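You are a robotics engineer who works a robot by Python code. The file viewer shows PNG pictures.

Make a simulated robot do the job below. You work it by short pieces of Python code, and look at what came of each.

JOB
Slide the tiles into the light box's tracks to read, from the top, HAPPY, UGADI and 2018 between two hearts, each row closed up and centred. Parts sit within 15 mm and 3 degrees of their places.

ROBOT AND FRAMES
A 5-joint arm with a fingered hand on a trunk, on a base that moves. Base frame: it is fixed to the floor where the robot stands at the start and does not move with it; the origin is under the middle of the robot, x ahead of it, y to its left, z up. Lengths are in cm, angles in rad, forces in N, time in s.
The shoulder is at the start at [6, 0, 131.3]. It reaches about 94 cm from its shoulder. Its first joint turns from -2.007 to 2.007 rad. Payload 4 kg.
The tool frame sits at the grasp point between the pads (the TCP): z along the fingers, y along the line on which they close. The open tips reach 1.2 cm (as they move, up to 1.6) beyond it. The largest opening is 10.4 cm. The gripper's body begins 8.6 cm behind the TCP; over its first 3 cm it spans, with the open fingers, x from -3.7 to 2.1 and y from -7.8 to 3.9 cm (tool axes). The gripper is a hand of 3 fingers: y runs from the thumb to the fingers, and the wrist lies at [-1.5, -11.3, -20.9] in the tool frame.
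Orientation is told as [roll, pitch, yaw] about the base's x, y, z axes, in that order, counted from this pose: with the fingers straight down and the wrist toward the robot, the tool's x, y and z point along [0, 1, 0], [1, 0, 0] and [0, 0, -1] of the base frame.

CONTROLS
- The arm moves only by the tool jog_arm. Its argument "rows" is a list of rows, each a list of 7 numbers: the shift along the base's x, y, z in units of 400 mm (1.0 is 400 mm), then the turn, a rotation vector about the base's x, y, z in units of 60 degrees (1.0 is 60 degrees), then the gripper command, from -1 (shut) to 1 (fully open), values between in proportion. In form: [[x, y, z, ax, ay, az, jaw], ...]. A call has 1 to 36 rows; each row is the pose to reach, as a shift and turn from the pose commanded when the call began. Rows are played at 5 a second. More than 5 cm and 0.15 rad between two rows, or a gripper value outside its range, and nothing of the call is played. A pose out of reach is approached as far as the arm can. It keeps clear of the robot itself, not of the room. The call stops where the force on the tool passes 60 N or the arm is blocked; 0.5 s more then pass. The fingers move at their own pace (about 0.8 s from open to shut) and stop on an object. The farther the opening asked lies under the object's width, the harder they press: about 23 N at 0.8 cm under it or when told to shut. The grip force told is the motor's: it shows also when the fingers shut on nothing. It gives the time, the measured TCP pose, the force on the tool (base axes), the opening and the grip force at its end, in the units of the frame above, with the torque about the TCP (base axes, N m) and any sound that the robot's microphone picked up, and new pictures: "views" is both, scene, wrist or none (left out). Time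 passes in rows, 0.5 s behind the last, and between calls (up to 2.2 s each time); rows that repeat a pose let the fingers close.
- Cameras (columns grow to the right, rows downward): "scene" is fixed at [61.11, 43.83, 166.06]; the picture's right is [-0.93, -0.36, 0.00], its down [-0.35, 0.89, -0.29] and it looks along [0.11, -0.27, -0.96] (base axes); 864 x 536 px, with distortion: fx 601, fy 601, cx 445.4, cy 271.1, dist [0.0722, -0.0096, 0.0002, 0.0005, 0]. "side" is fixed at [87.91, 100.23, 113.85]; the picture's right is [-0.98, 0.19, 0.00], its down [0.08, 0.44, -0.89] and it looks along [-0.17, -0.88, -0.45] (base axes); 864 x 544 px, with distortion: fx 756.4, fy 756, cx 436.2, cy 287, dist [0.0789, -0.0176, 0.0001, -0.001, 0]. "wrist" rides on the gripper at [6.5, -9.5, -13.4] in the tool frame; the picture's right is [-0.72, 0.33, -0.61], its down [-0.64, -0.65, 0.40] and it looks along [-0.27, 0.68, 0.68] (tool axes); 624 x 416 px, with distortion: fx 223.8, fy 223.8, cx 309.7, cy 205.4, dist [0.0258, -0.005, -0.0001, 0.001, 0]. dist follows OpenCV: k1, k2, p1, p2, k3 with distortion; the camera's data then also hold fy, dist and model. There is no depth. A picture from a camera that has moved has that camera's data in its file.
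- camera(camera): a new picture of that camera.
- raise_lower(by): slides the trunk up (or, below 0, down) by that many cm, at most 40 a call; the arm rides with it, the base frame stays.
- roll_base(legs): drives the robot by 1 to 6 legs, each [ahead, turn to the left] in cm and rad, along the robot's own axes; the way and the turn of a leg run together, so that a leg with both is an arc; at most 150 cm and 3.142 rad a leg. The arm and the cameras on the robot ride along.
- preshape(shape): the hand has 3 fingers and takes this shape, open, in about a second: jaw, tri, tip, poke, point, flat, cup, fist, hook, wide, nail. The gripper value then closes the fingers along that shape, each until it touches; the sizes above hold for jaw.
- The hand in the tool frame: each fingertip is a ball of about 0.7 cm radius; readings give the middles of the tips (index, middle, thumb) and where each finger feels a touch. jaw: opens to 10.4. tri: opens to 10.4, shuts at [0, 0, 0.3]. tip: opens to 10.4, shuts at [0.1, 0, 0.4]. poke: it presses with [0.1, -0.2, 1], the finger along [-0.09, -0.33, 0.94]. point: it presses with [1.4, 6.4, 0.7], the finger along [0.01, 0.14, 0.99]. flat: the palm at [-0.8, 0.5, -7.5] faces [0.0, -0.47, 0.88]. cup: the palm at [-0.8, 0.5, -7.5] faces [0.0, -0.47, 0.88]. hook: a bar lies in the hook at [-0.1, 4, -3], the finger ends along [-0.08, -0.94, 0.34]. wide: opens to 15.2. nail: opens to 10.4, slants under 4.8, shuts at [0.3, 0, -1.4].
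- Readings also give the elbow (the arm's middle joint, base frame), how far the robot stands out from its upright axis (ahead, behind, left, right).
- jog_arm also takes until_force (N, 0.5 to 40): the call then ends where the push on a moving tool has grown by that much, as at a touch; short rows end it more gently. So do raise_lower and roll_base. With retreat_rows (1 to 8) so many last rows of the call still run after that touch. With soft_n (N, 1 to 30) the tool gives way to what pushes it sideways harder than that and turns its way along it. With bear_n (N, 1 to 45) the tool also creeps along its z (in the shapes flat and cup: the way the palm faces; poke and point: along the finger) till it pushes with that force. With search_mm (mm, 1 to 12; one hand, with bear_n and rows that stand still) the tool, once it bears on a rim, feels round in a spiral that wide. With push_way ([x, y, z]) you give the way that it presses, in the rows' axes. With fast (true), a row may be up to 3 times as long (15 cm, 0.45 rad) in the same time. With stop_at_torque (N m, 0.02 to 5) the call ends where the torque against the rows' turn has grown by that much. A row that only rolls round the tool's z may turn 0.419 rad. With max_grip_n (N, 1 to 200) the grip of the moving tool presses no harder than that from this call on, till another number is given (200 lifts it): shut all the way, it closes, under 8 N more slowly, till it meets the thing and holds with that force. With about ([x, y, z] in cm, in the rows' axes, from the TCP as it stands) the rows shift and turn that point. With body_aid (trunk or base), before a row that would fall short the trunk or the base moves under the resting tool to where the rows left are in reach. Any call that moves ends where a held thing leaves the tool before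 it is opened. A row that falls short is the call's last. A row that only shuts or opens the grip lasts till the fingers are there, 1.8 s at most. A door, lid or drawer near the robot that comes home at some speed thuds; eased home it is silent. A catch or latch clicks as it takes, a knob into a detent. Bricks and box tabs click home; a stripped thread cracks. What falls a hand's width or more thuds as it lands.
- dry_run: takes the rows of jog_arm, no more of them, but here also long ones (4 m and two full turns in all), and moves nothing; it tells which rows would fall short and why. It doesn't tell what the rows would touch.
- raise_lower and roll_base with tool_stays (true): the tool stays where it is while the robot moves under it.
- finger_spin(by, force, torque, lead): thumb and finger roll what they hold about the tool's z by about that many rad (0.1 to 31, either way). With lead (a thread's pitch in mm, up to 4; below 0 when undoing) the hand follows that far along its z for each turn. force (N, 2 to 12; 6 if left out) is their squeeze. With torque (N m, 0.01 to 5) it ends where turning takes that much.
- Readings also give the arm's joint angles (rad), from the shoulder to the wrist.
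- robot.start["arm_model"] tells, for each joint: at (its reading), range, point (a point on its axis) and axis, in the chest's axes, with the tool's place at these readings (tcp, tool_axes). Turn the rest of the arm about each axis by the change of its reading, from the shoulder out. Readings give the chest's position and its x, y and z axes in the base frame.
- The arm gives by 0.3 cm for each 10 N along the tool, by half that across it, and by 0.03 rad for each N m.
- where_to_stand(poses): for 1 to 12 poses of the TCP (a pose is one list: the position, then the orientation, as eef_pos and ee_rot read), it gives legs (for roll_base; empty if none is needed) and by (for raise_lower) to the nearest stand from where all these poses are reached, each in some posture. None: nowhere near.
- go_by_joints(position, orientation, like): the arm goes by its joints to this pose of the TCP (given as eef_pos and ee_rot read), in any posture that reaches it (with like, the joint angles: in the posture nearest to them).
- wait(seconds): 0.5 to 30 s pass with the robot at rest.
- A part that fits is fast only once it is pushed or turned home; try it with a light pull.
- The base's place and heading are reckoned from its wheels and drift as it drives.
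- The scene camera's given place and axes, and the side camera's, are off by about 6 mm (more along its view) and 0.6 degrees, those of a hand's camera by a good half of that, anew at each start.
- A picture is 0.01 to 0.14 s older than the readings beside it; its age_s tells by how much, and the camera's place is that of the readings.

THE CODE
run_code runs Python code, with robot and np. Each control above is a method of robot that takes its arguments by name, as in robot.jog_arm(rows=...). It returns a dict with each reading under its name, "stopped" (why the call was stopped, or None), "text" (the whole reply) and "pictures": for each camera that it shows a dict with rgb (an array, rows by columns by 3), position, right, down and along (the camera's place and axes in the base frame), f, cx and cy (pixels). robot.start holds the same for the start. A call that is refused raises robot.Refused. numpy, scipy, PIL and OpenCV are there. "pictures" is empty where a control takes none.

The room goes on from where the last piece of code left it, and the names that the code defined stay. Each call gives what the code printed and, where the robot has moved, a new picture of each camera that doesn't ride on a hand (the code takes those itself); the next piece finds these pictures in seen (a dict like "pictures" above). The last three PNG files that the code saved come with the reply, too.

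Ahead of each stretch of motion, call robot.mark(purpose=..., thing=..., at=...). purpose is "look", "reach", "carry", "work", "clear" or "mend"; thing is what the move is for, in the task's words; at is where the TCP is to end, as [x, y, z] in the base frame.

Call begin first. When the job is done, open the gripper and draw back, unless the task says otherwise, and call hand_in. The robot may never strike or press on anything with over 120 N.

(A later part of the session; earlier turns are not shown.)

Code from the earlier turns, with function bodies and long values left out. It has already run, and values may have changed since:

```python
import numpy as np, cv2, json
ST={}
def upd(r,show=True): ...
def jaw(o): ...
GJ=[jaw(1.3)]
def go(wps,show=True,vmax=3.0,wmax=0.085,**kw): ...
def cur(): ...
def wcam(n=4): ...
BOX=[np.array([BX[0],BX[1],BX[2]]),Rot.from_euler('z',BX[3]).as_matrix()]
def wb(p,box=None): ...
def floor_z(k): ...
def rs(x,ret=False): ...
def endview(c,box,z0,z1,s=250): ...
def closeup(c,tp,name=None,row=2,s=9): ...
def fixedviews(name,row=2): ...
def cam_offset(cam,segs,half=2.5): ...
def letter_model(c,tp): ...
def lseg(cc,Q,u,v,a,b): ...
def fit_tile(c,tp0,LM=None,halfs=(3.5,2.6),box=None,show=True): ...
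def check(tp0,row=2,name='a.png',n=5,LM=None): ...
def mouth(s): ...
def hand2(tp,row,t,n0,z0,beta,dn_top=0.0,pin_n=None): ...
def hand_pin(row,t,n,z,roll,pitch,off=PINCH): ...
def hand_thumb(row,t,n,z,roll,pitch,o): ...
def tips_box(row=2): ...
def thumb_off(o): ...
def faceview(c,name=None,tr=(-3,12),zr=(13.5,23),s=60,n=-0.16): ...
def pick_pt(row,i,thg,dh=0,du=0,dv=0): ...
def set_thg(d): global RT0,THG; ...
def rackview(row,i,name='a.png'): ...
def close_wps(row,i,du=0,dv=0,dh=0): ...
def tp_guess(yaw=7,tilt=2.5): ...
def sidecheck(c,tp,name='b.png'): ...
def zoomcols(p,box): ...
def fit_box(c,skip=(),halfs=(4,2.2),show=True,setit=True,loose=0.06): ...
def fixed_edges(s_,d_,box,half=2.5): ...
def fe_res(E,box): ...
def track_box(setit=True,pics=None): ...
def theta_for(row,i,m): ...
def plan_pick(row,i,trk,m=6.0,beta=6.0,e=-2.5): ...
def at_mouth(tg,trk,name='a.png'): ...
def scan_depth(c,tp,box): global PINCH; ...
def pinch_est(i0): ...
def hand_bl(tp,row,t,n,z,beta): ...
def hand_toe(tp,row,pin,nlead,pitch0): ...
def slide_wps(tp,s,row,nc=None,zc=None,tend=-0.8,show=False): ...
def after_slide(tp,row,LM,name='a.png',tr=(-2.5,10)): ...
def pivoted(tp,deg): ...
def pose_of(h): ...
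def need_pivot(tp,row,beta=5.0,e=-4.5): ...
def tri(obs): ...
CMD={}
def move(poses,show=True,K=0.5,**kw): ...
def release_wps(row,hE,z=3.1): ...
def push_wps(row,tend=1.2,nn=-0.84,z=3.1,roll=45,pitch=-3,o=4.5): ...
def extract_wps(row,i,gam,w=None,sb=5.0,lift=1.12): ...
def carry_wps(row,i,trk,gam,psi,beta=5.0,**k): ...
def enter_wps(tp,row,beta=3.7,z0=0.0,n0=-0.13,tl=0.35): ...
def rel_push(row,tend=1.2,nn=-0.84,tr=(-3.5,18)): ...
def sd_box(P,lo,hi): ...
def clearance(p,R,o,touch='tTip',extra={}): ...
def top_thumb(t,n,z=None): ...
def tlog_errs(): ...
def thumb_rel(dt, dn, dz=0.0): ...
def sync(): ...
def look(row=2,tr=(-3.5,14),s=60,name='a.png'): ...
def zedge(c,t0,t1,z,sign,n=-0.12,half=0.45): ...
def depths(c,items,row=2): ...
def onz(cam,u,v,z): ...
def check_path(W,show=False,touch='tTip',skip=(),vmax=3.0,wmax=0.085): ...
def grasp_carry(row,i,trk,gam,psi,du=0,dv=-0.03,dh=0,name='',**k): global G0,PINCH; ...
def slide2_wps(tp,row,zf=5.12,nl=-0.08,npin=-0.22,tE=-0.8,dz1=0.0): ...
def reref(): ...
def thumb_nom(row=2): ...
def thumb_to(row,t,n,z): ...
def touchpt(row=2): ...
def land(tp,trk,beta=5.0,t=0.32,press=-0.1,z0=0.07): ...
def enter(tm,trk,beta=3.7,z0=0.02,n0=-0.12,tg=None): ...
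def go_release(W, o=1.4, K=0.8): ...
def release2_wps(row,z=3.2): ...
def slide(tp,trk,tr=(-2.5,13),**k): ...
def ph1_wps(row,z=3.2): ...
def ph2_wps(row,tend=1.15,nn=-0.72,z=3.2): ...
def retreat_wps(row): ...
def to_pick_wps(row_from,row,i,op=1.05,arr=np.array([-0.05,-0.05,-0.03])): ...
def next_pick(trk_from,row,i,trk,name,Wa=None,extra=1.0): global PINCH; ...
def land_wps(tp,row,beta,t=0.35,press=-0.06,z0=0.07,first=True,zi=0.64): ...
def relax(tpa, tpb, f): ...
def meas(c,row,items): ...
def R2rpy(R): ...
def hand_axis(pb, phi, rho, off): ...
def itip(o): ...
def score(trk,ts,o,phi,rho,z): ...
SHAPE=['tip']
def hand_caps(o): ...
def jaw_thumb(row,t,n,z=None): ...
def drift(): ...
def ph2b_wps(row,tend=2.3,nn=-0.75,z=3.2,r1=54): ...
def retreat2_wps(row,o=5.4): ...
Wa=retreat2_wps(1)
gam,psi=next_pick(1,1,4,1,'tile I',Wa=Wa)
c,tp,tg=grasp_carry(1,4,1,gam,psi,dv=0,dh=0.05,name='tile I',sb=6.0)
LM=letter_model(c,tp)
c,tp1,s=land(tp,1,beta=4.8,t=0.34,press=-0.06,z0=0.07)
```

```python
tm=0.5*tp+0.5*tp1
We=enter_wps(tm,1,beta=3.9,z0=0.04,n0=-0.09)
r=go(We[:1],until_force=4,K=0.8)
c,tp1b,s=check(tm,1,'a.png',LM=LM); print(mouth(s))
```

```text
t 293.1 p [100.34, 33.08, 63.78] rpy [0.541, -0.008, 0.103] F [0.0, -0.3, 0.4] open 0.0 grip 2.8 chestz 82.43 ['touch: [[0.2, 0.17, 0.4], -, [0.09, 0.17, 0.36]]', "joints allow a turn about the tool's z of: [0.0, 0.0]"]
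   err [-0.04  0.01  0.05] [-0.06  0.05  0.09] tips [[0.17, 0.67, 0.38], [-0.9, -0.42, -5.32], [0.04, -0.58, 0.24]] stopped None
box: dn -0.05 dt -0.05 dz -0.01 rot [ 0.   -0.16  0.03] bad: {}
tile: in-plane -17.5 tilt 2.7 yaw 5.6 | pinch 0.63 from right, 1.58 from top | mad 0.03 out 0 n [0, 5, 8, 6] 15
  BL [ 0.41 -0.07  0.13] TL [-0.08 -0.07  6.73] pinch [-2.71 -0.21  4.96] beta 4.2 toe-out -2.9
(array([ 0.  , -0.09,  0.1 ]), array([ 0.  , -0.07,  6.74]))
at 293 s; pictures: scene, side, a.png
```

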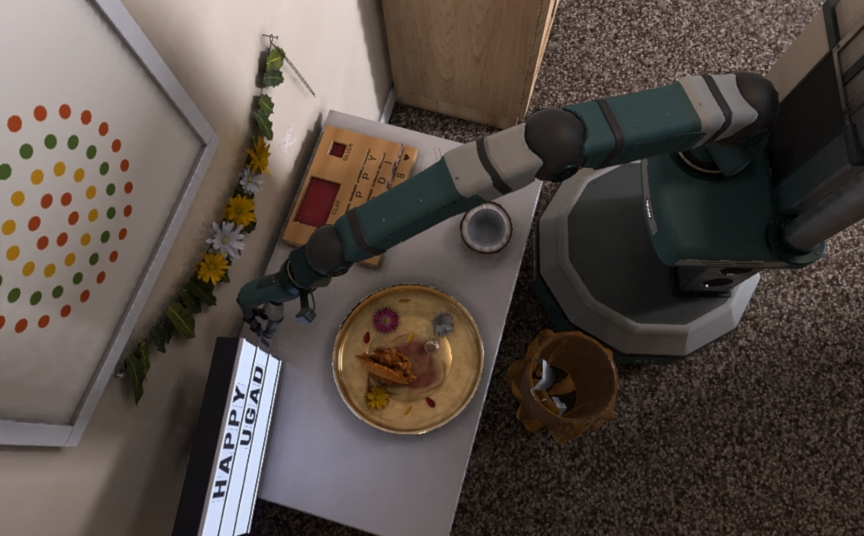

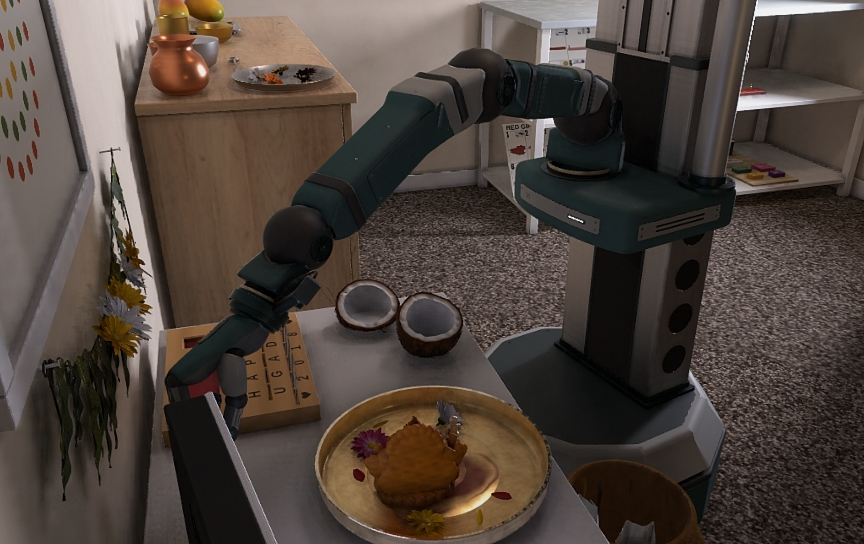

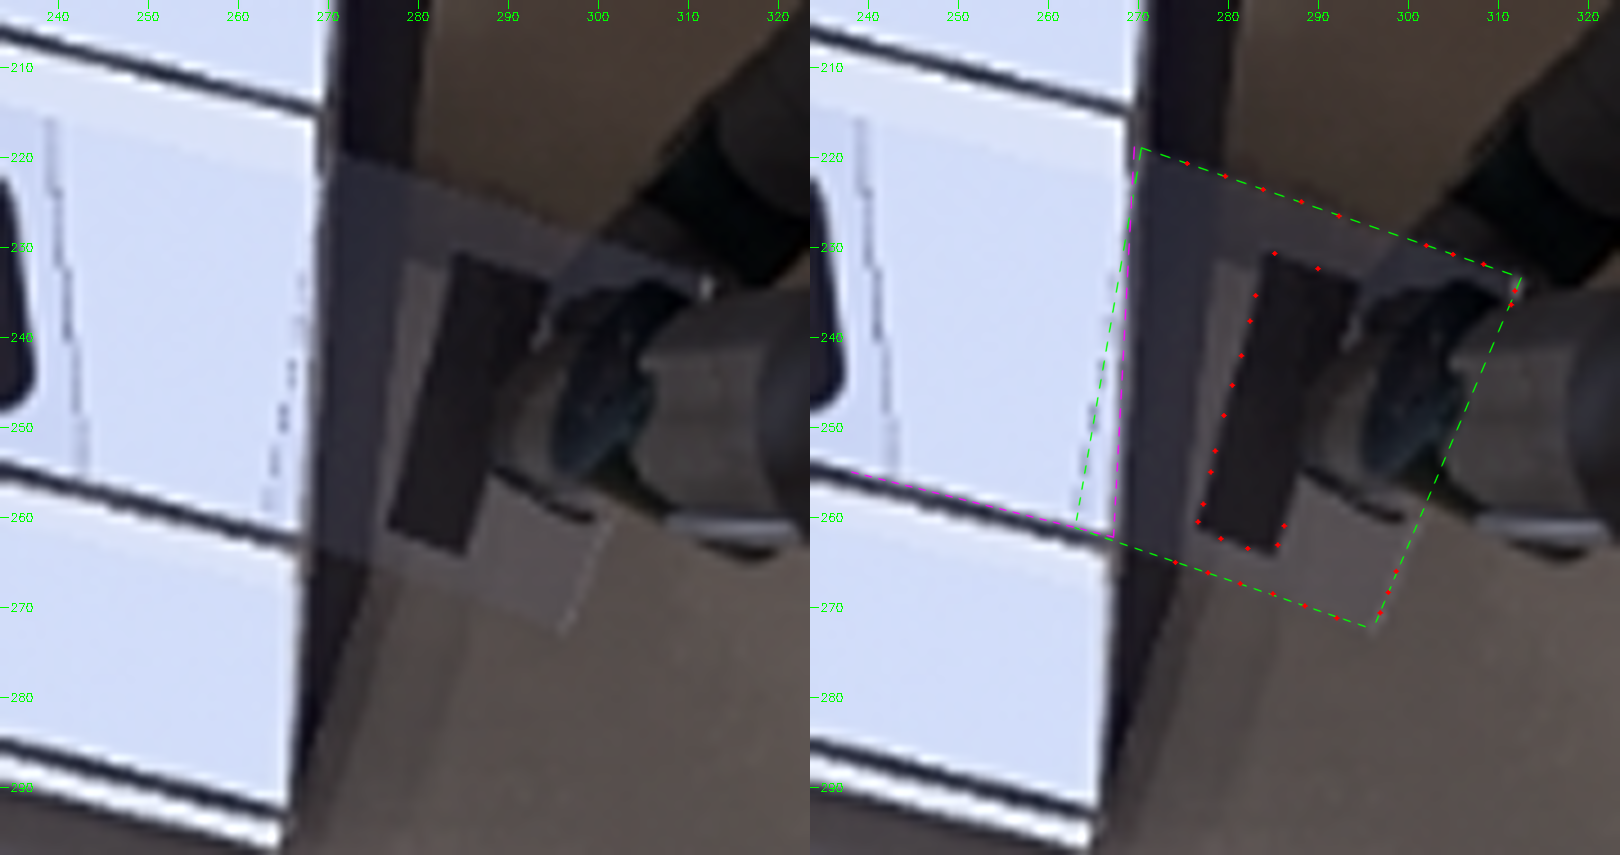

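```python
tm=0.3*tp+0.7*tp1b
We=enter_wps(tm,1,beta=3.9,z0=0.06,n0=-0.09,tl=0.4)
r=go(We[1:],until_force=4,K=0.8)
c,tp2,s=check(tm,1,'a.png',LM=LM); print(mouth(s)); faceview(c,'b.png',tr=(-4,6),zr=(floor_z(1)-1,floor_z(1)+7.7),s=90,n=-0.12);
```

```text
t 293.9 p [100.15, 33.57, 63.82] rpy [0.543, -0.004, 0.106] F [-0.5, -0.6, 1.3] open 0.0 grip 2.8 chestz 82.43 ['touch: [[0.07, 0.15, 0.41], -, [0.04, 0.07, 0.29]]', "joints allow a turn about the tool's z of: [0.0, 0.0]"]
   err [-0.08  0.01  0.02] [ 0.3   0.21 -0.23] tips [[0.17, 0.67, 0.38], [-0.9, -0.42, -5.32], [0.04, -0.58, 0.24]] stopped None
box: dn -0.06 dt -0.05 dz -0.01 rot [ 0.01 -0.06 -0.  ] bad: {}
tile: in-plane -18.6 tilt 2.3 yaw 5.0 | pinch 0.62 from right, 1.59 from top | mad 0.05 out 2 n [0, 5, 6, 5] 17
  BL [ 0.84 -0.06  0.13] TL [ 0.45 -0.08  6.74] pinch [-2.21 -0.24  4.99] beta 3.4 toe-out -3.4
(array([ 0.  , -0.11,  0.08]), array([ 0.  , -0.1 ,  6.71]))
at 294 s; pictures: scene, side, a.png, b.png
```

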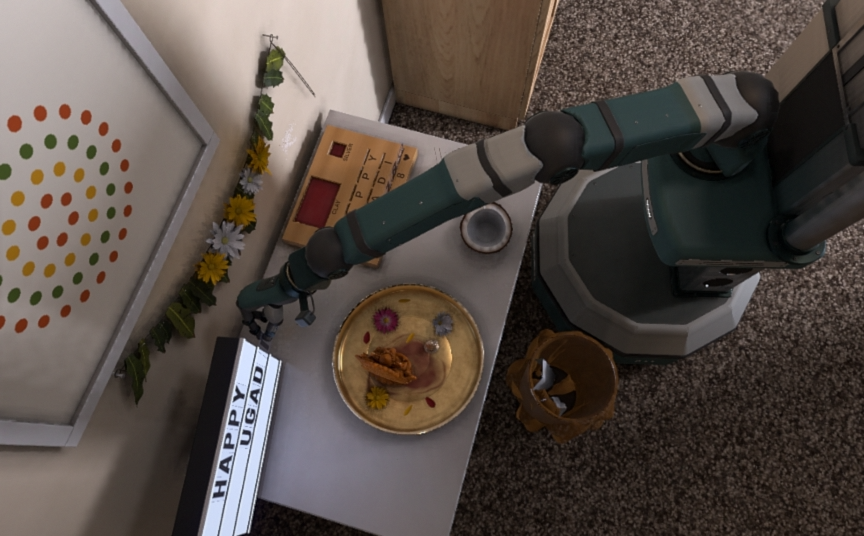

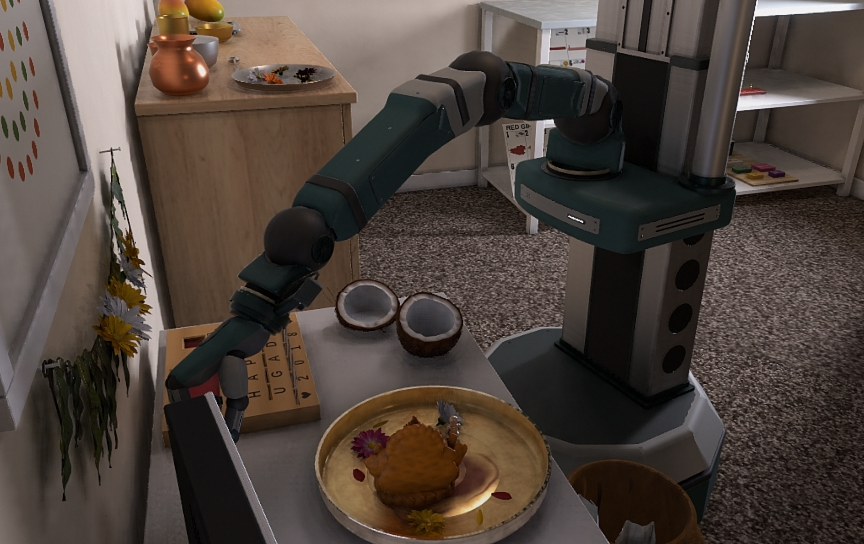

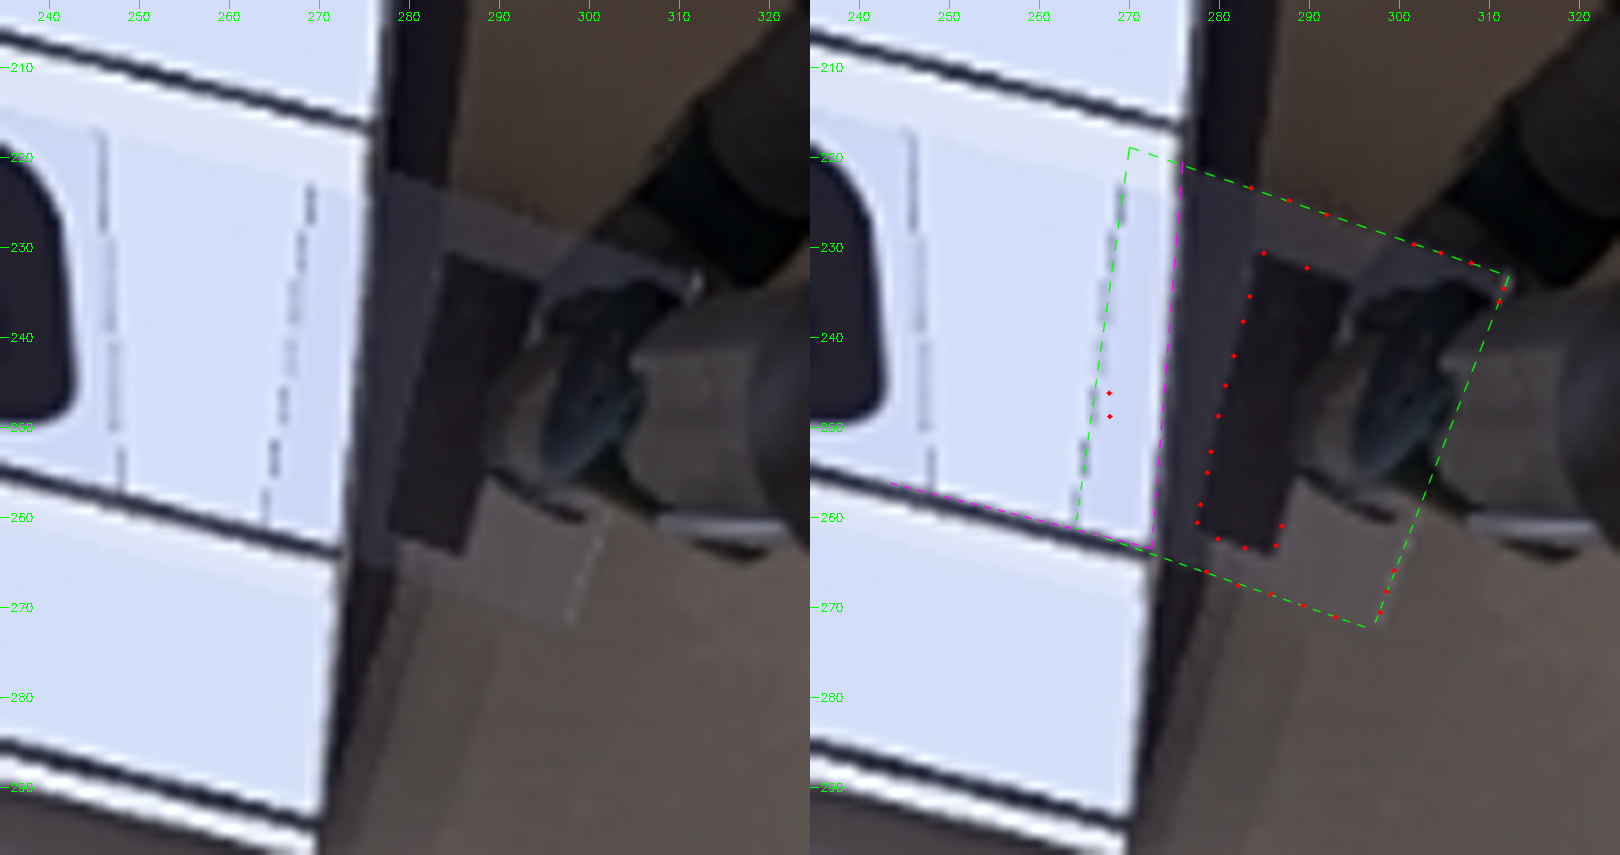

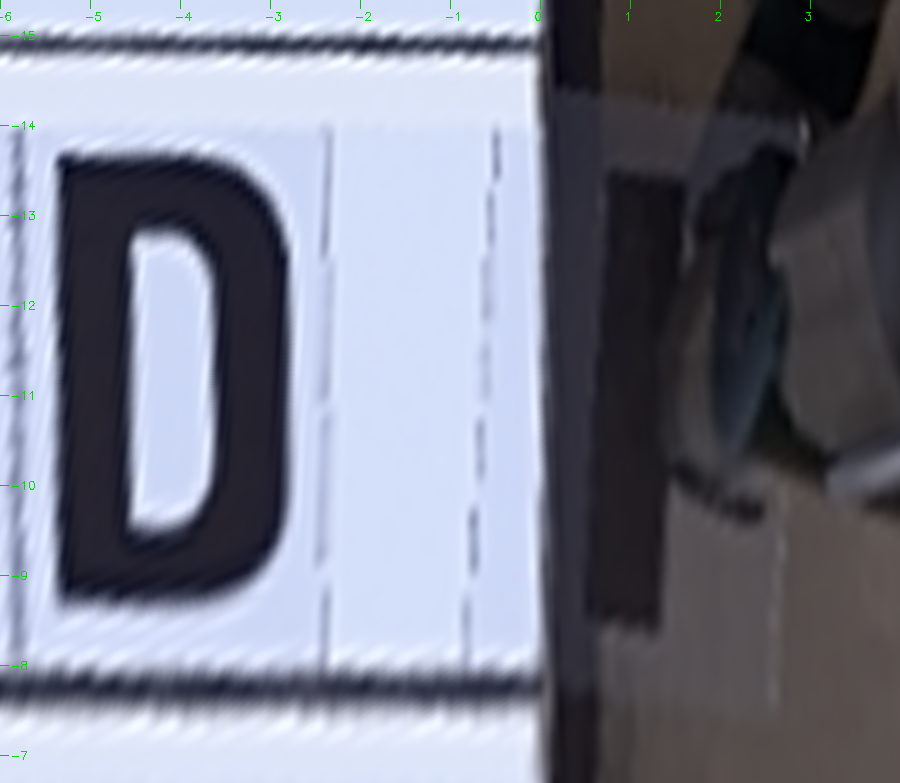

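```python
out=slide(relax(tp,tp2,0.45),1,nl=-0.08,npin=-0.2,zf=5.2,tE=-0.92)
```

```text
BL [ 1.33 -0.08  0.19] TL [ 0.88 -0.08  6.79] pinch [-1.76 -0.24  5.02] beta 3.8 toe-out -3.3
  BL [ 2.14 -0.08  0.26] TL [ 1.74 -0.08  6.86] pinch [-0.92 -0.2   5.11] beta 3.5 toe-out -2.5
t 295.4 p [99.88, 34.92, 64.1] rpy [0.541, -0.007, 0.123] F [0.4, 0.2, 0.5] open 0.0 grip 3.2 chestz 82.43 ['touch: [[0.17, 0.19, 0.37], -, [0.06, 0.04, 0.31]]', "joints allow a turn about the tool's z of: [0.0, 0.0]"]
   err [0.01 0.06 0.14] [-0.01 -0.18  0.21] tips [[0.17, 0.67, 0.38], [-0.9, -0.42, -5.32], [0.04, -0.58, 0.24]] stopped None
box: dn 0.01 dt 0.04 dz 0.14 rot [ 0.04 -0.16  0.03] bad: {}
tile: in-plane -21.8 tilt 2.0 yaw 4.1 | pinch 0.64 from right, 1.62 from top | mad 0.06 out 2 n [0, 5, 3, 3] 14
  BL [ 1.79 -0.09  0.1 ] TL [ 1.79 -0.08  6.72] pinch [-0.95 -0.25  5.1 ] beta -0.0 toe-out -3.4
(array([ 0. , -0.2,  0.1]), array([ 0.  , -0.19,  6.72]))
at 295 s; pictures: scene, side, a.png
```

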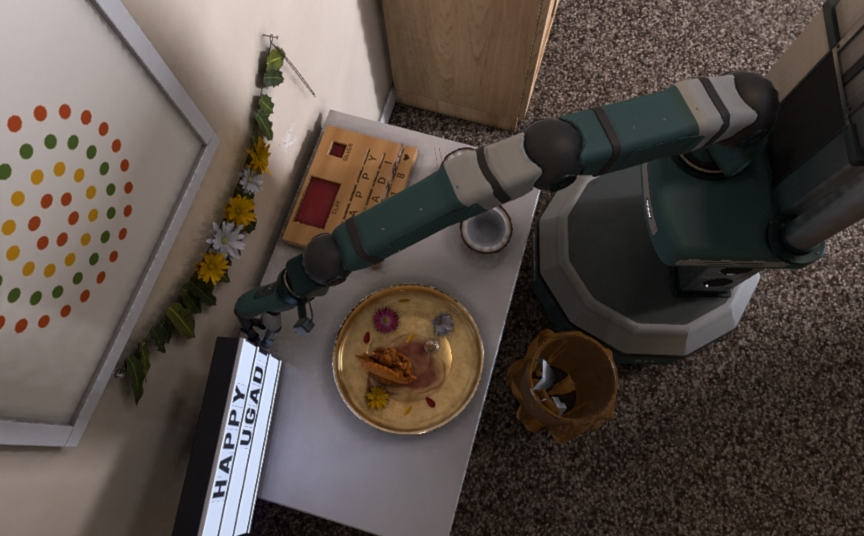

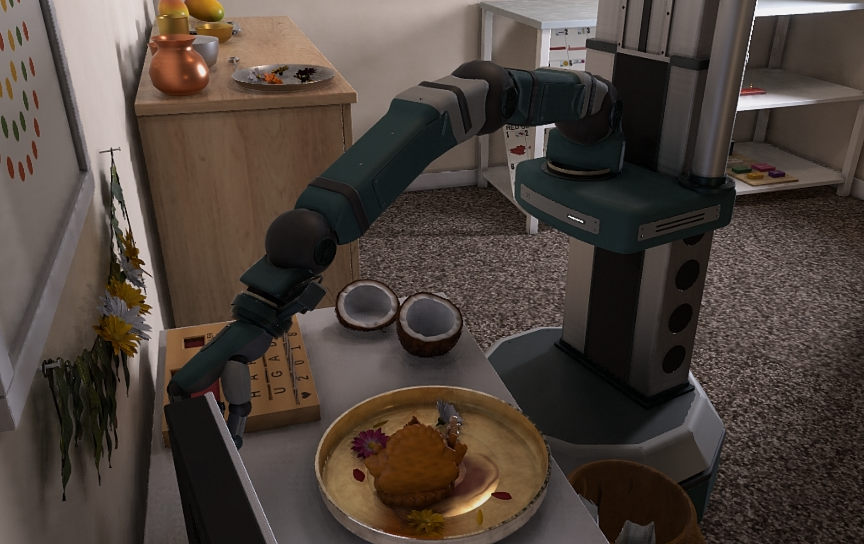

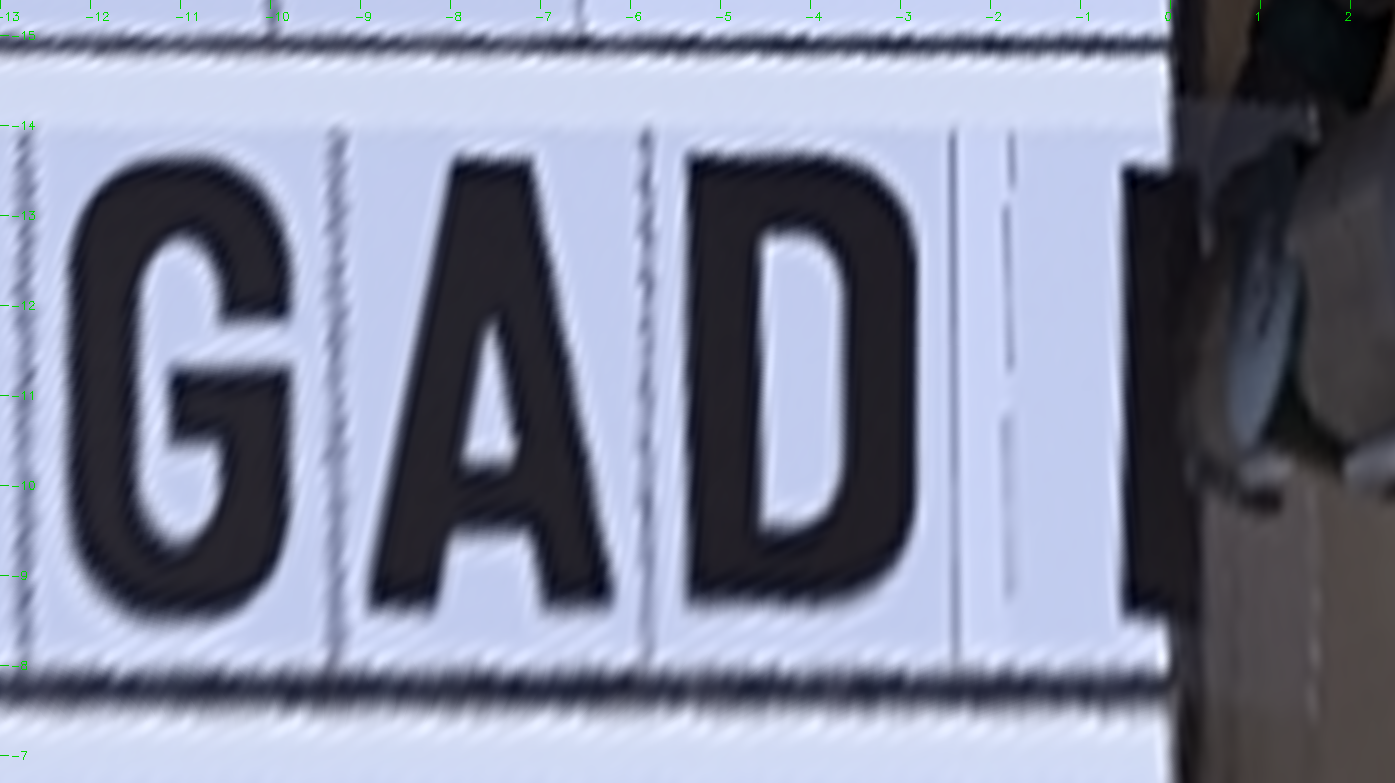

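```python
W=release2_wps(1); check_path(W)
robot.mark(purpose='clear',thing='tile I',at=list(map(float,W[-1][0])))
r=go_release(W); c=look(1,tr=(-4,17),s=55)
meas(c,1,[('U',(13.4,13.8),13.7,(14.2,14.7),8.6),('G',(10.75,11.15),13.7,(10.75,11.15),8.55),('A',(7.25,7.8),13.7,(6.35,6.8),8.7),('Dl',(4.6,5.1),13.65,(4.6,5.1),8.68)])
```

```text
least clearances [(('iTip', 'body'), (0.96, 0)), (('palm', 'flowers'), (1.54, 5)), (('iProx', 'flowers'), (1.55, 0)), (('tTip', 'rail2'), (1.64, 0)), (('iMid', 'body'), (1.7, 0))]
t 297.8 p [103.68, 32.95, 62.16] rpy [0.781, -0.053, -0.058] F [0.6, -0.3, -0.5] open 4.36 grip 0.1 chestz 82.43 ["joints allow a turn about the tool's z of: [0.0, 0.0]"]
   err [ 0.02 -0.03 -0.17] rows 7 time 2.4 None
box: dn -0.10 dt -0.01 dz -0.05 rot [ 0.1  -0.25  0.04] bad: {'d2': 0.41, 'back': 1.59}
[[-4.65  5.72  3.47]
 [-7.6   1.16  6.28]
 [-2.83  0.1   3.17]]
{'U': (13.682, 8.513, 11.098), 'G': (13.675, 8.47, 11.072), 'A': (13.679, 8.618, 11.148), 'Dl': (13.707, 8.677, 11.192)} slope 1.53
at 298 s; pictures: scene, side, a.png
```

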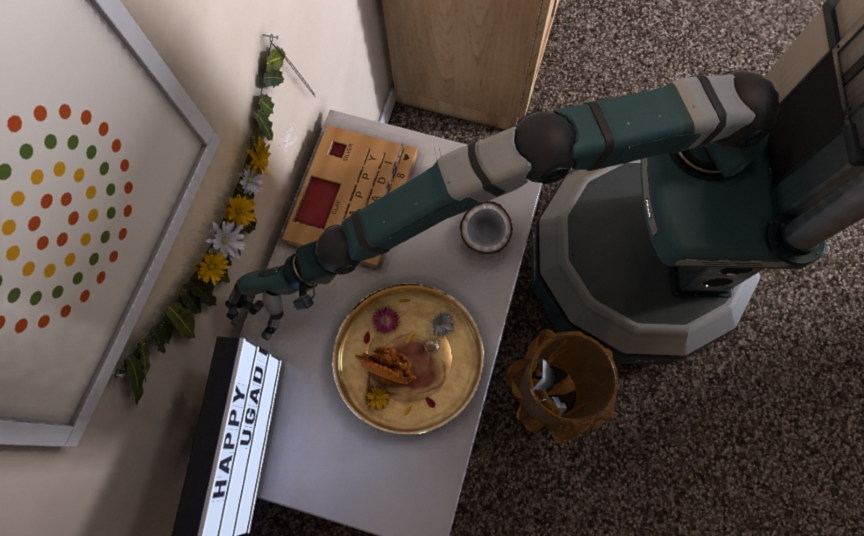

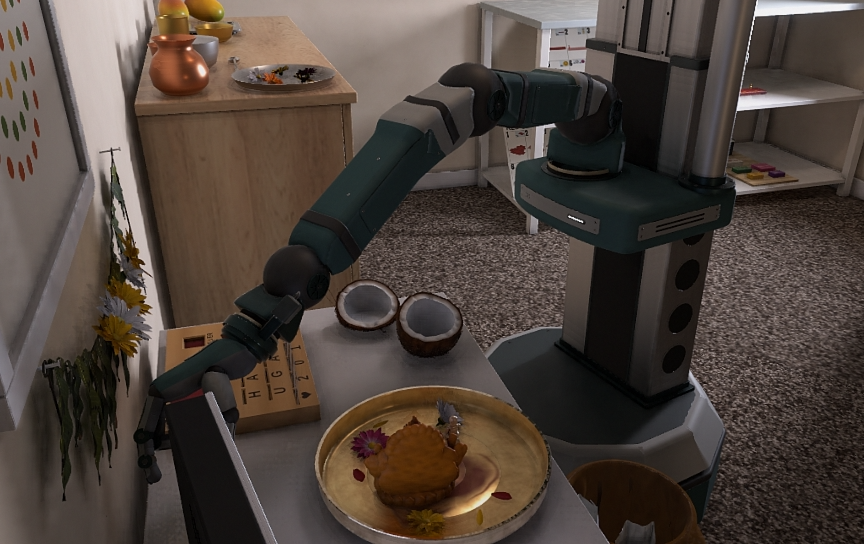

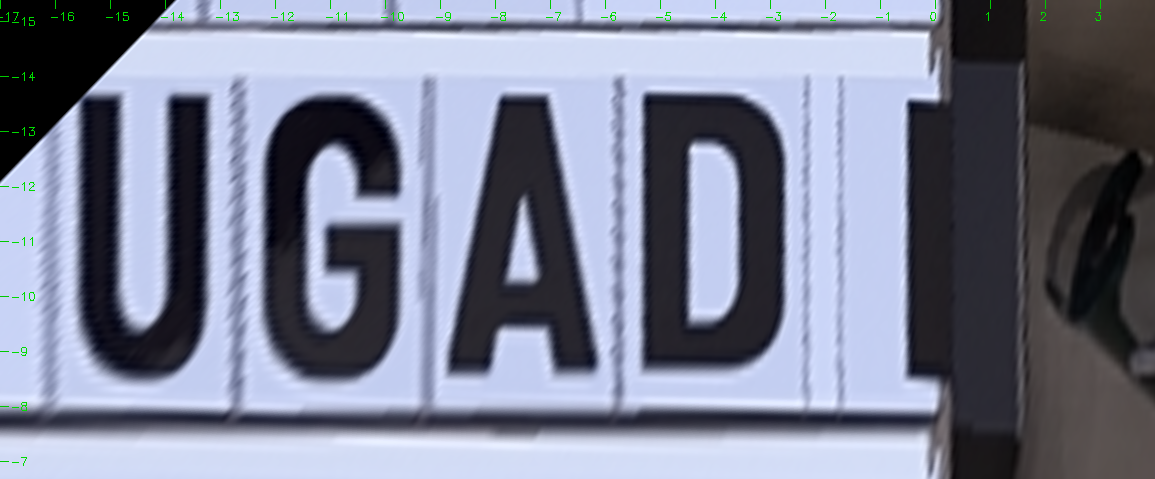

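```python
W=[(*hand_thumb(1,-2.25,-0.02,3.2,45,-3,4.5),1),(*hand_thumb(1,-1.65,-0.17,3.2,45,-3,4.5),1),(*hand_thumb(1,-1.0,-0.33,3.2,45,-3,4.5),2)]
robot.mark(purpose='work',thing='tile I',at=list(map(float,hand_thumb(1,1.5,-0.72,3.2,50,-3,4.5)[0])))
r=go(W,until_force=5,K=0.8); c=look(1,tr=(-4,17),s=55); print(touchpt(1),thumb_nom(1))
```

```text
t 299.0 p [102.98, 34.72, 62.05] rpy [0.786, -0.049, -0.042] F [0.1, -0.3, -0.1] open 4.36 grip 0.0 chestz 82.43 ["joints allow a turn about the tool's z of: [0.0, 0.0]"]
   err [0.05 0.03 0.  ] [ 0.03  0.21 -0.06] tips [[0.03, 2.94, 0.36], [-0.91, -0.33, -4.73], [-0.01, -2.98, 0.35]] stopped None
box: dn 0.01 dt 0.02 dz -0.04 rot [ 0.01 -0.32 -0.05] bad: {}
[[-2.75  5.37  3.42]
 [-5.8   0.86  6.22]
 [-1.02 -0.29  3.15]]
None [-1.   -0.38  3.21]
at 299 s; pictures: scene, side, a.png
```

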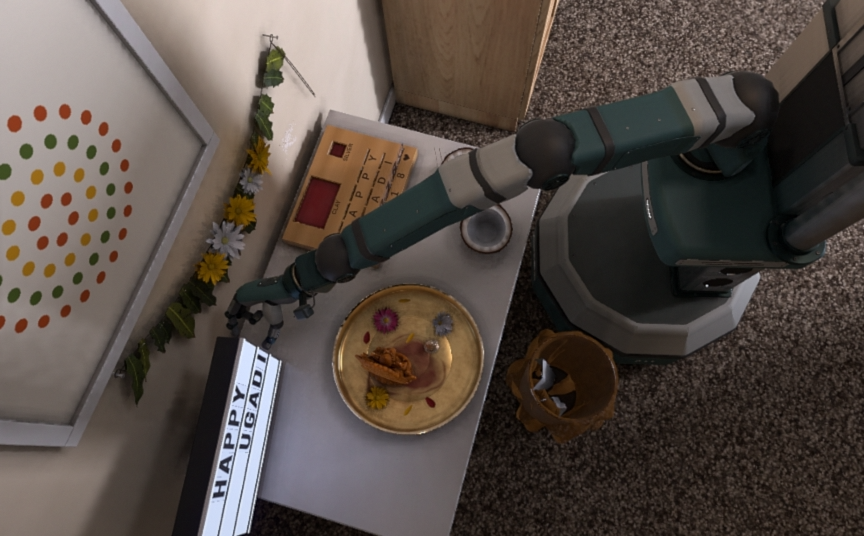

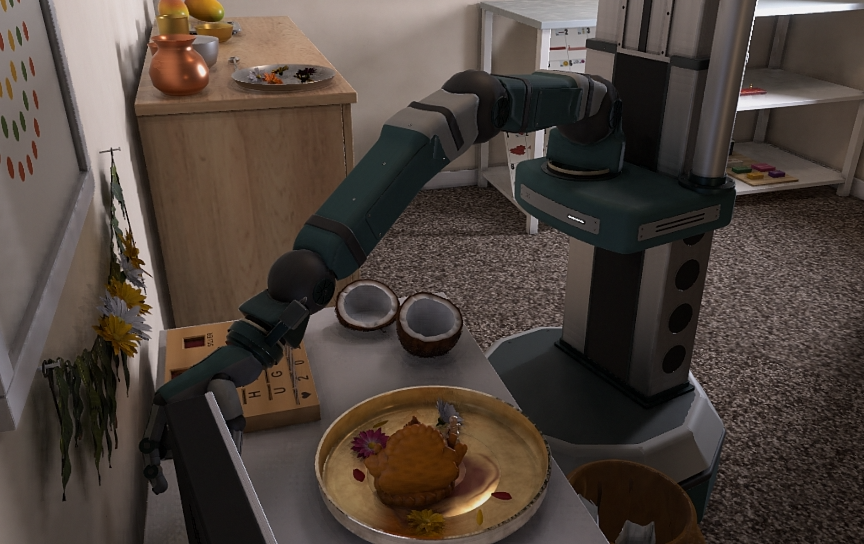

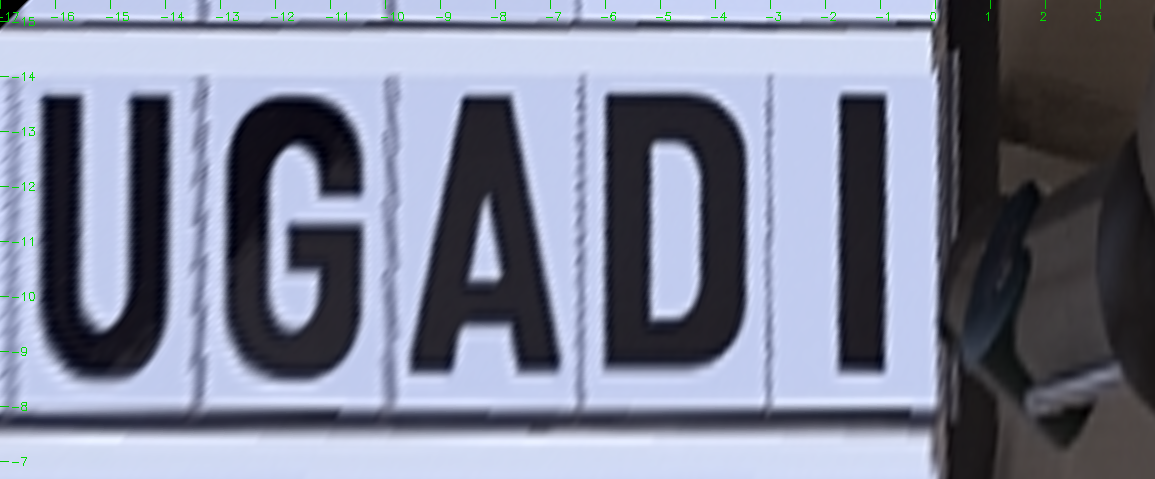

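```python
W=[(*hand_thumb(1,-2.3,-0.6,3.4,67,7.5,4.5),5)]; check_path(W,True)
SHAPE[0]='jaw'; print(clearance(*pose_of(W[-1]),10.4)); SHAPE[0]='tip'
p_,R_=pose_of(W[-1]); print([np.round(wb(p_+R_@np.array(f)),2) for f in ([0.6,5.9,0.3],[-1.1,5.9,0.4],[0,-6,0.2])])
```

```text
0 [-2.3  2.4 11.2] [47. -2. -4.] reach 66.5 [(('tTip', 'body'), 1.28), (('tMid', 'body'), 1.93), (('palm', 'flowers'), 1.97)]
1 [-2.8  2.3 11.1] [53.  1. -8.] reach 65.7 [(('tTip', 'body'), 1.57), (('tMid', 'body'), 2.26), (('tTip', 'rail2'), 2.56)]
2 [-3.4  2.1 10.9] [ 59.   4. -11.] reach 64.7 [(('tTip', 'body'), 1.96), (('tMid', 'body'), 2.68), (('tTip', 'rail2'), 2.8)]
3 [-3.8  2.  10.8] [ 65.   6. -14.] reach 64.1 [(('tTip', 'body'), 2.33), (('tTip', 'rail2'), 2.99), (('tTip', 'rail1'), 3.04)]
4 [-4.   1.9 10.8] [ 67.   7. -14.] reach 63.8 [(('tTip', 'body'), 2.49), (('tTip', 'rail2'), 3.07), (('tTip', 'rail1'), 3.16)]
least clearances [(('tTip', 'body'), (1.28, 0)), (('tMid', 'body'), (1.93, 0)), (('palm', 'flowers'), (1.97, 0)), (('iProx', 'flowers'), (2.22, 0)), (('tMid', 'rail2'), (2.29, 0))]
[(('iTip', 'wall'), 1.39), (('iMid', 'wall'), 1.47), (('mTip', 'wall'), 1.9), (('mMid', 'wall'), 1.98), (('iProx', 'wall'), 2.85)]
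[array([-6.49,  7.32, 10.39]), array([-6.89,  6.85,  8.81]), array([-0.97, -3.18, 11.5 ])]
at 299 s; pictures: none, as the robot has not moved
```

```python
W=[(*hand_thumb(1,-2.3,-0.8,3.4,67.5,8,4.5),5)]
robot.mark(purpose='reach',thing='tile I',at=list(map(float,W[-1][0])))
r=go(W,K=0.8)
r=upd(robot.preshape(shape='jaw')); SHAPE[0]='jaw'; GJ[0]=1.0; sync()
print(r['fingertips'],tips_box(1),drift())
W=[(*jaw_thumb(1,-1.9,-1.3),2),(*jaw_thumb(1,-1.45,-0.6),2)]; check_path(W,True)
r=go(W,K=1.0); c=look(1,tr=(-4,17),s=55); print(touchpt(1),thumb_nom(1))
```

```text
t 300.5 p [102.68, 32.33, 61.75] rpy [1.174, 0.141, -0.255] F [0.7, 0.1, -0.1] open 4.37 grip 0.0 chestz 82.43 ["joints allow a turn about the tool's z of: [0.0, 0.0]"]
   err [-0.03 -0.29  0.07] [-0.2   0.16 -0.04] tips [[0.03, 2.94, 0.36], [-0.91, -0.33, -4.73], [-0.01, -2.98, 0.35]] stopped None
t 301.4 p [102.68, 32.34, 61.74] rpy [1.174, 0.141, -0.255] F [0.7, -0.2, 0.7] open 9.72 grip 0.0 chestz 82.43 []
[[0.61, 5.77, 0.34], [-1.11, 5.49, 0.4], [0.0, -5.84, 0.23]] [[-6.68  6.92  2.74]
 [-6.96  6.18  1.19]
 [-1.28 -3.31  3.91]] (np.float64(-0.00859375), [-0.04296875, 0.06015625])
0 [-4.3  1.9 10.6] [ 68.   8. -15.] reach 63.7 [(('iMid', 'wall'), 2.21), (('iTip', 'wall'), 2.25), (('mMid', 'wall'), 2.73)]
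1 [-4.3  2.3 10.5] [ 68.   8. -15.] reach 64.1 [(('iMid', 'wall'), 2.48), (('iTip', 'wall'), 2.58), (('tTip', 'body'), 2.59)]
2 [-4.   2.7 10.5] [ 68.   8. -15.] reach 64.5 [(('iMid', 'wall'), 2.04), (('tTip', 'body'), 2.12), (('iTip', 'wall'), 2.14)]
3 [-3.8  3.  10.5] [ 68.   8. -15.] reach 64.9 [(('iMid', 'wall'), 1.77), (('tTip', 'body'), 1.79), (('iTip', 'wall'), 1.87)]
least clearances [(('iMid', 'wall'), (1.77, 3)), (('tTip', 'body'), (1.79, 3)), (('iTip', 'wall'), (1.87, 3)), (('mMid', 'wall'), (2.28, 3)), (('mTip', 'wall'), (2.38, 3))]
t 302.7 p [103.77, 33.28, 61.15] rpy [1.187, 0.142, -0.256] F [0.3, 0.1, -0.3] open 6.97 grip 0.1 chestz 82.43 ["joints allow a turn about the tool's z of: [0.0, -0.175]"]
   err [-0.05  0.04 -0.22] [0.03 0.09 0.06] tips [[0.65, 4.15, 0.46], [-1.13, 4.27, 0.35], [-0.03, -4.09, 0.31]] stopped None
box: dn 0.04 dt 0.02 dz -0.15 rot [-0.03 -0.07 -0.11] bad: {}
[[-5.25  6.88  2.5 ]
 [-5.86  6.41  0.89]
 [-1.53 -0.48  3.1 ]]
None [-1.41 -0.66  3.19]
at 303 s; pictures: scene, side, a.png
```

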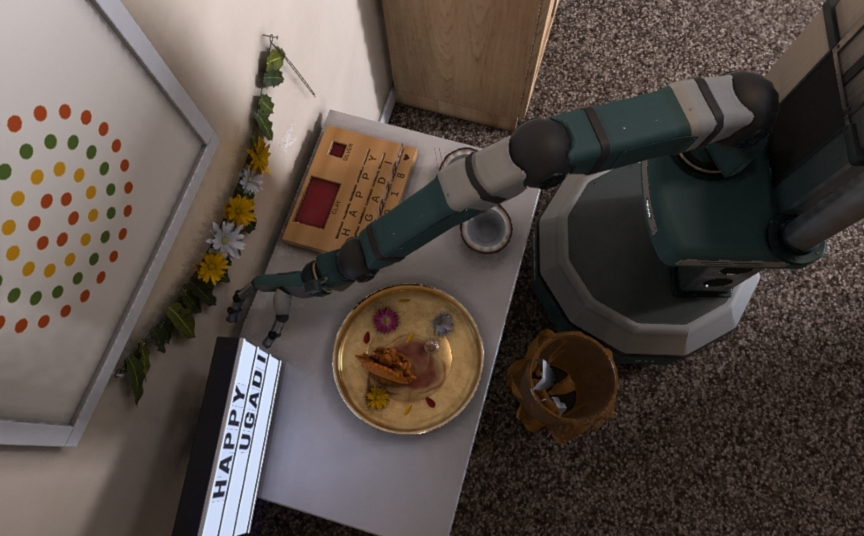

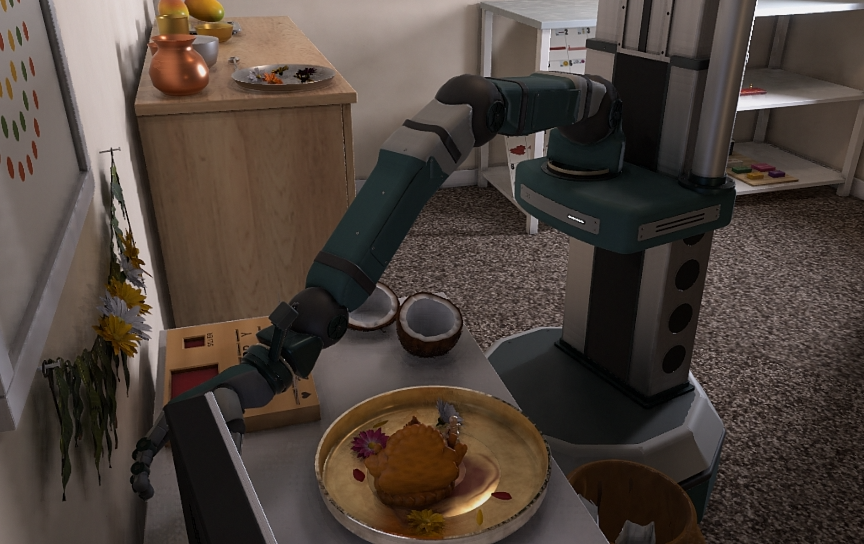

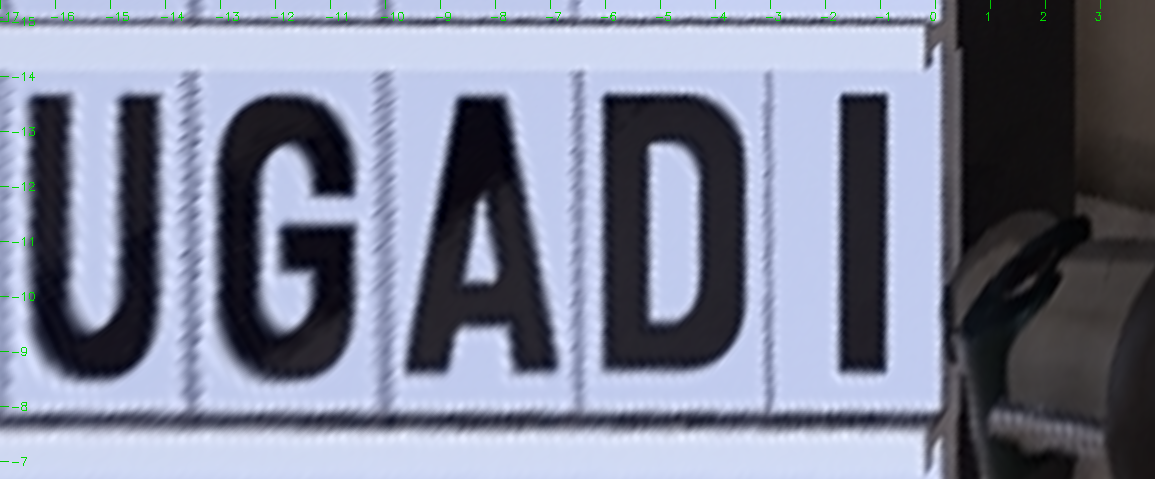

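```python
def ball_to(row,t,n,z): return thumb_rel(*(np.array([t,n,z])-tips_box(row)[2]))
W=[(*ball_to(1,-0.75,-0.56,3.25),1),(*ball_to(1,-0.1,-0.70,3.3),1),(*ball_to(1,2.8,-0.68,3.3),4)]; check_path(W)
robot.mark(purpose='work',thing='row UGADI',at=list(map(float,ball_to(1,6.05,-0.7,3.3)[0])))
r=go(W,until_force=4,K=1.0); c=look(1,tr=(-2,21),s=50); print(touchpt(1),thumb_nom(1))
```

```text
least clearances [(('tTip', 'body'), (1.1, 5)), (('tMid', 'body'), (1.55, 5)), (('iMid', 'wall'), (1.78, 5)), (('iTip', 'wall'), (1.88, 5)), (('tMid', 'rail2'), (2.07, 5))]
t 305.0 p [102.6, 37.73, 61.42] rpy [1.186, 0.143, -0.206] F [-0.2, -0.6, 0.2] open 7.0 grip 0.1 chestz 82.43 ['touch: [-, -, [0.15, -3.7, 0.63]]', "joints allow a turn about the tool's z of: [0.0, -0.175]"]
   err [0.06 0.17 0.13] [-0.05  0.01  0.19] tips [[0.65, 4.15, 0.46], [-1.19, 4.22, 0.45], [-0.04, -4.3, 0.24]] stopped None
box: dn -0.02 dt -0.10 dz -0.09 rot [ 0.05 -0.34 -0.04] bad: {}
[[-0.31  7.    2.74]
 [-0.86  6.52  1.05]
 [ 3.08 -0.74  3.43]]
[array([ 3.2 , -0.01,  3.37])] [ 3.16 -0.71  3.47]
at 305 s; pictures: scene, side, a.png
```

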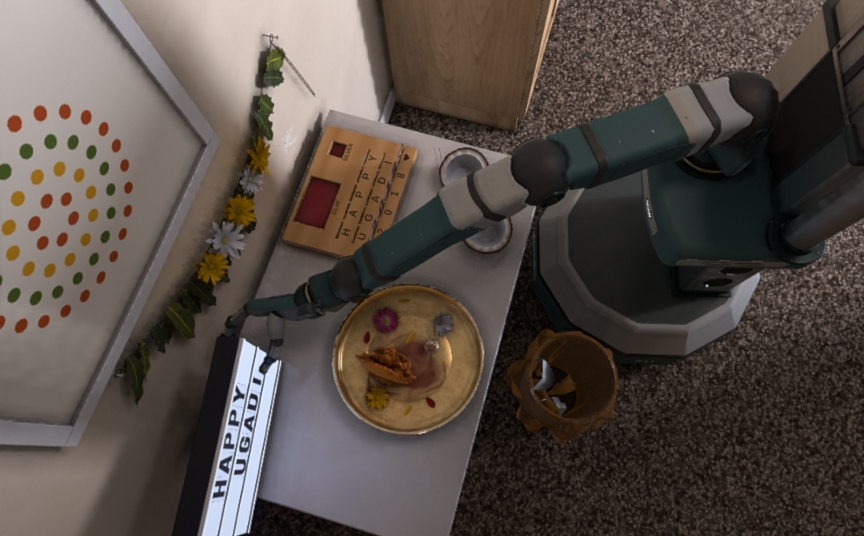

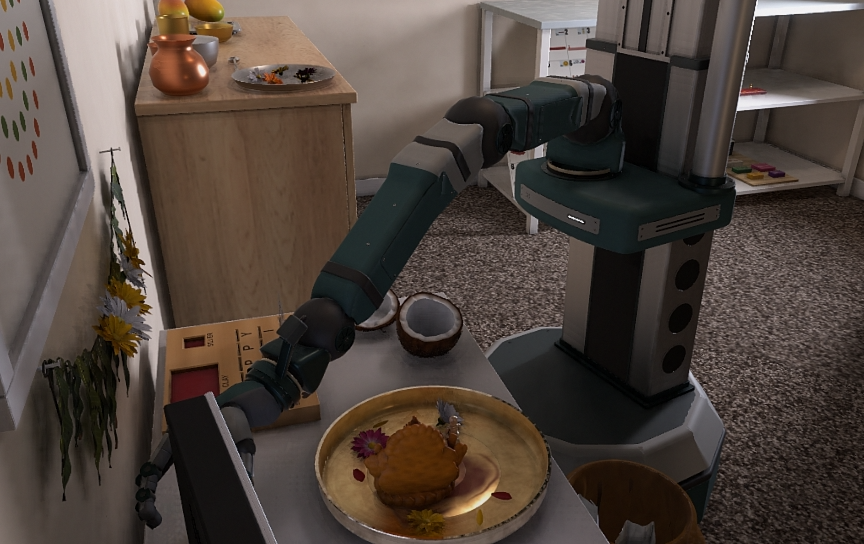

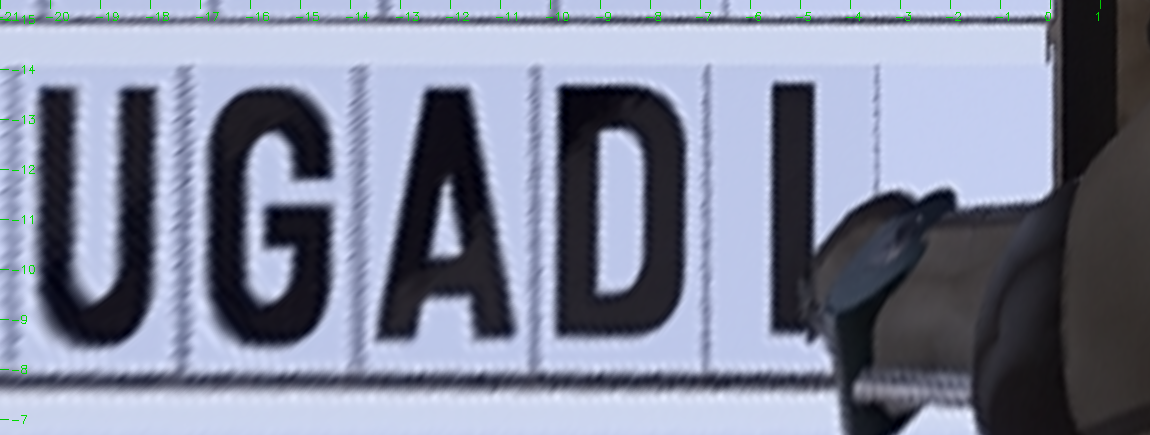

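```python
W=[(*thumb_rel(2.95,0.02,-0.1),4)]; check_path(W)
r=go(W,until_force=4,K=1.0); c=look(1,tr=(-2,26),s=45); print(touchpt(1),thumb_nom(1))
```

```text
least clearances [(('tTip', 'body'), (0.91, 2)), (('tMid', 'body'), (1.34, 2)), (('iProx', 'body'), (1.4, 3)), (('tProx', 'rail2'), (1.42, 3)), (('iMid', 'wall'), (1.46, 3))]
t 306.8 p [101.93, 40.57, 61.34] rpy [1.185, 0.147, -0.179] F [-0.6, -0.5, 0.6] open 6.97 grip 0.1 chestz 82.43 ['touch: [-, -, [0.28, -3.84, 0.73]]', "joints allow a turn about the tool's z of: [0.0, -0.175]"]
   err [ 0.   -0.11 -0.01] [ 0.    0.19 -0.  ] tips [[0.65, 4.15, 0.46], [-1.19, 4.22, 0.45], [-0.04, -4.3, 0.24]] stopped None
box: dn -0.03 dt -0.01 dz -0.09 rot [ 0.05 -0.32 -0.02] bad: {'back': -0.71}
[[ 2.66  7.09  2.61]
 [ 2.1   6.62  0.92]
 [ 5.84 -0.74  3.33]]
[array([ 6.15, -0.07,  3.37])] [ 5.92 -0.72  3.37]
at 307 s; pictures: scene, side, a.png
```

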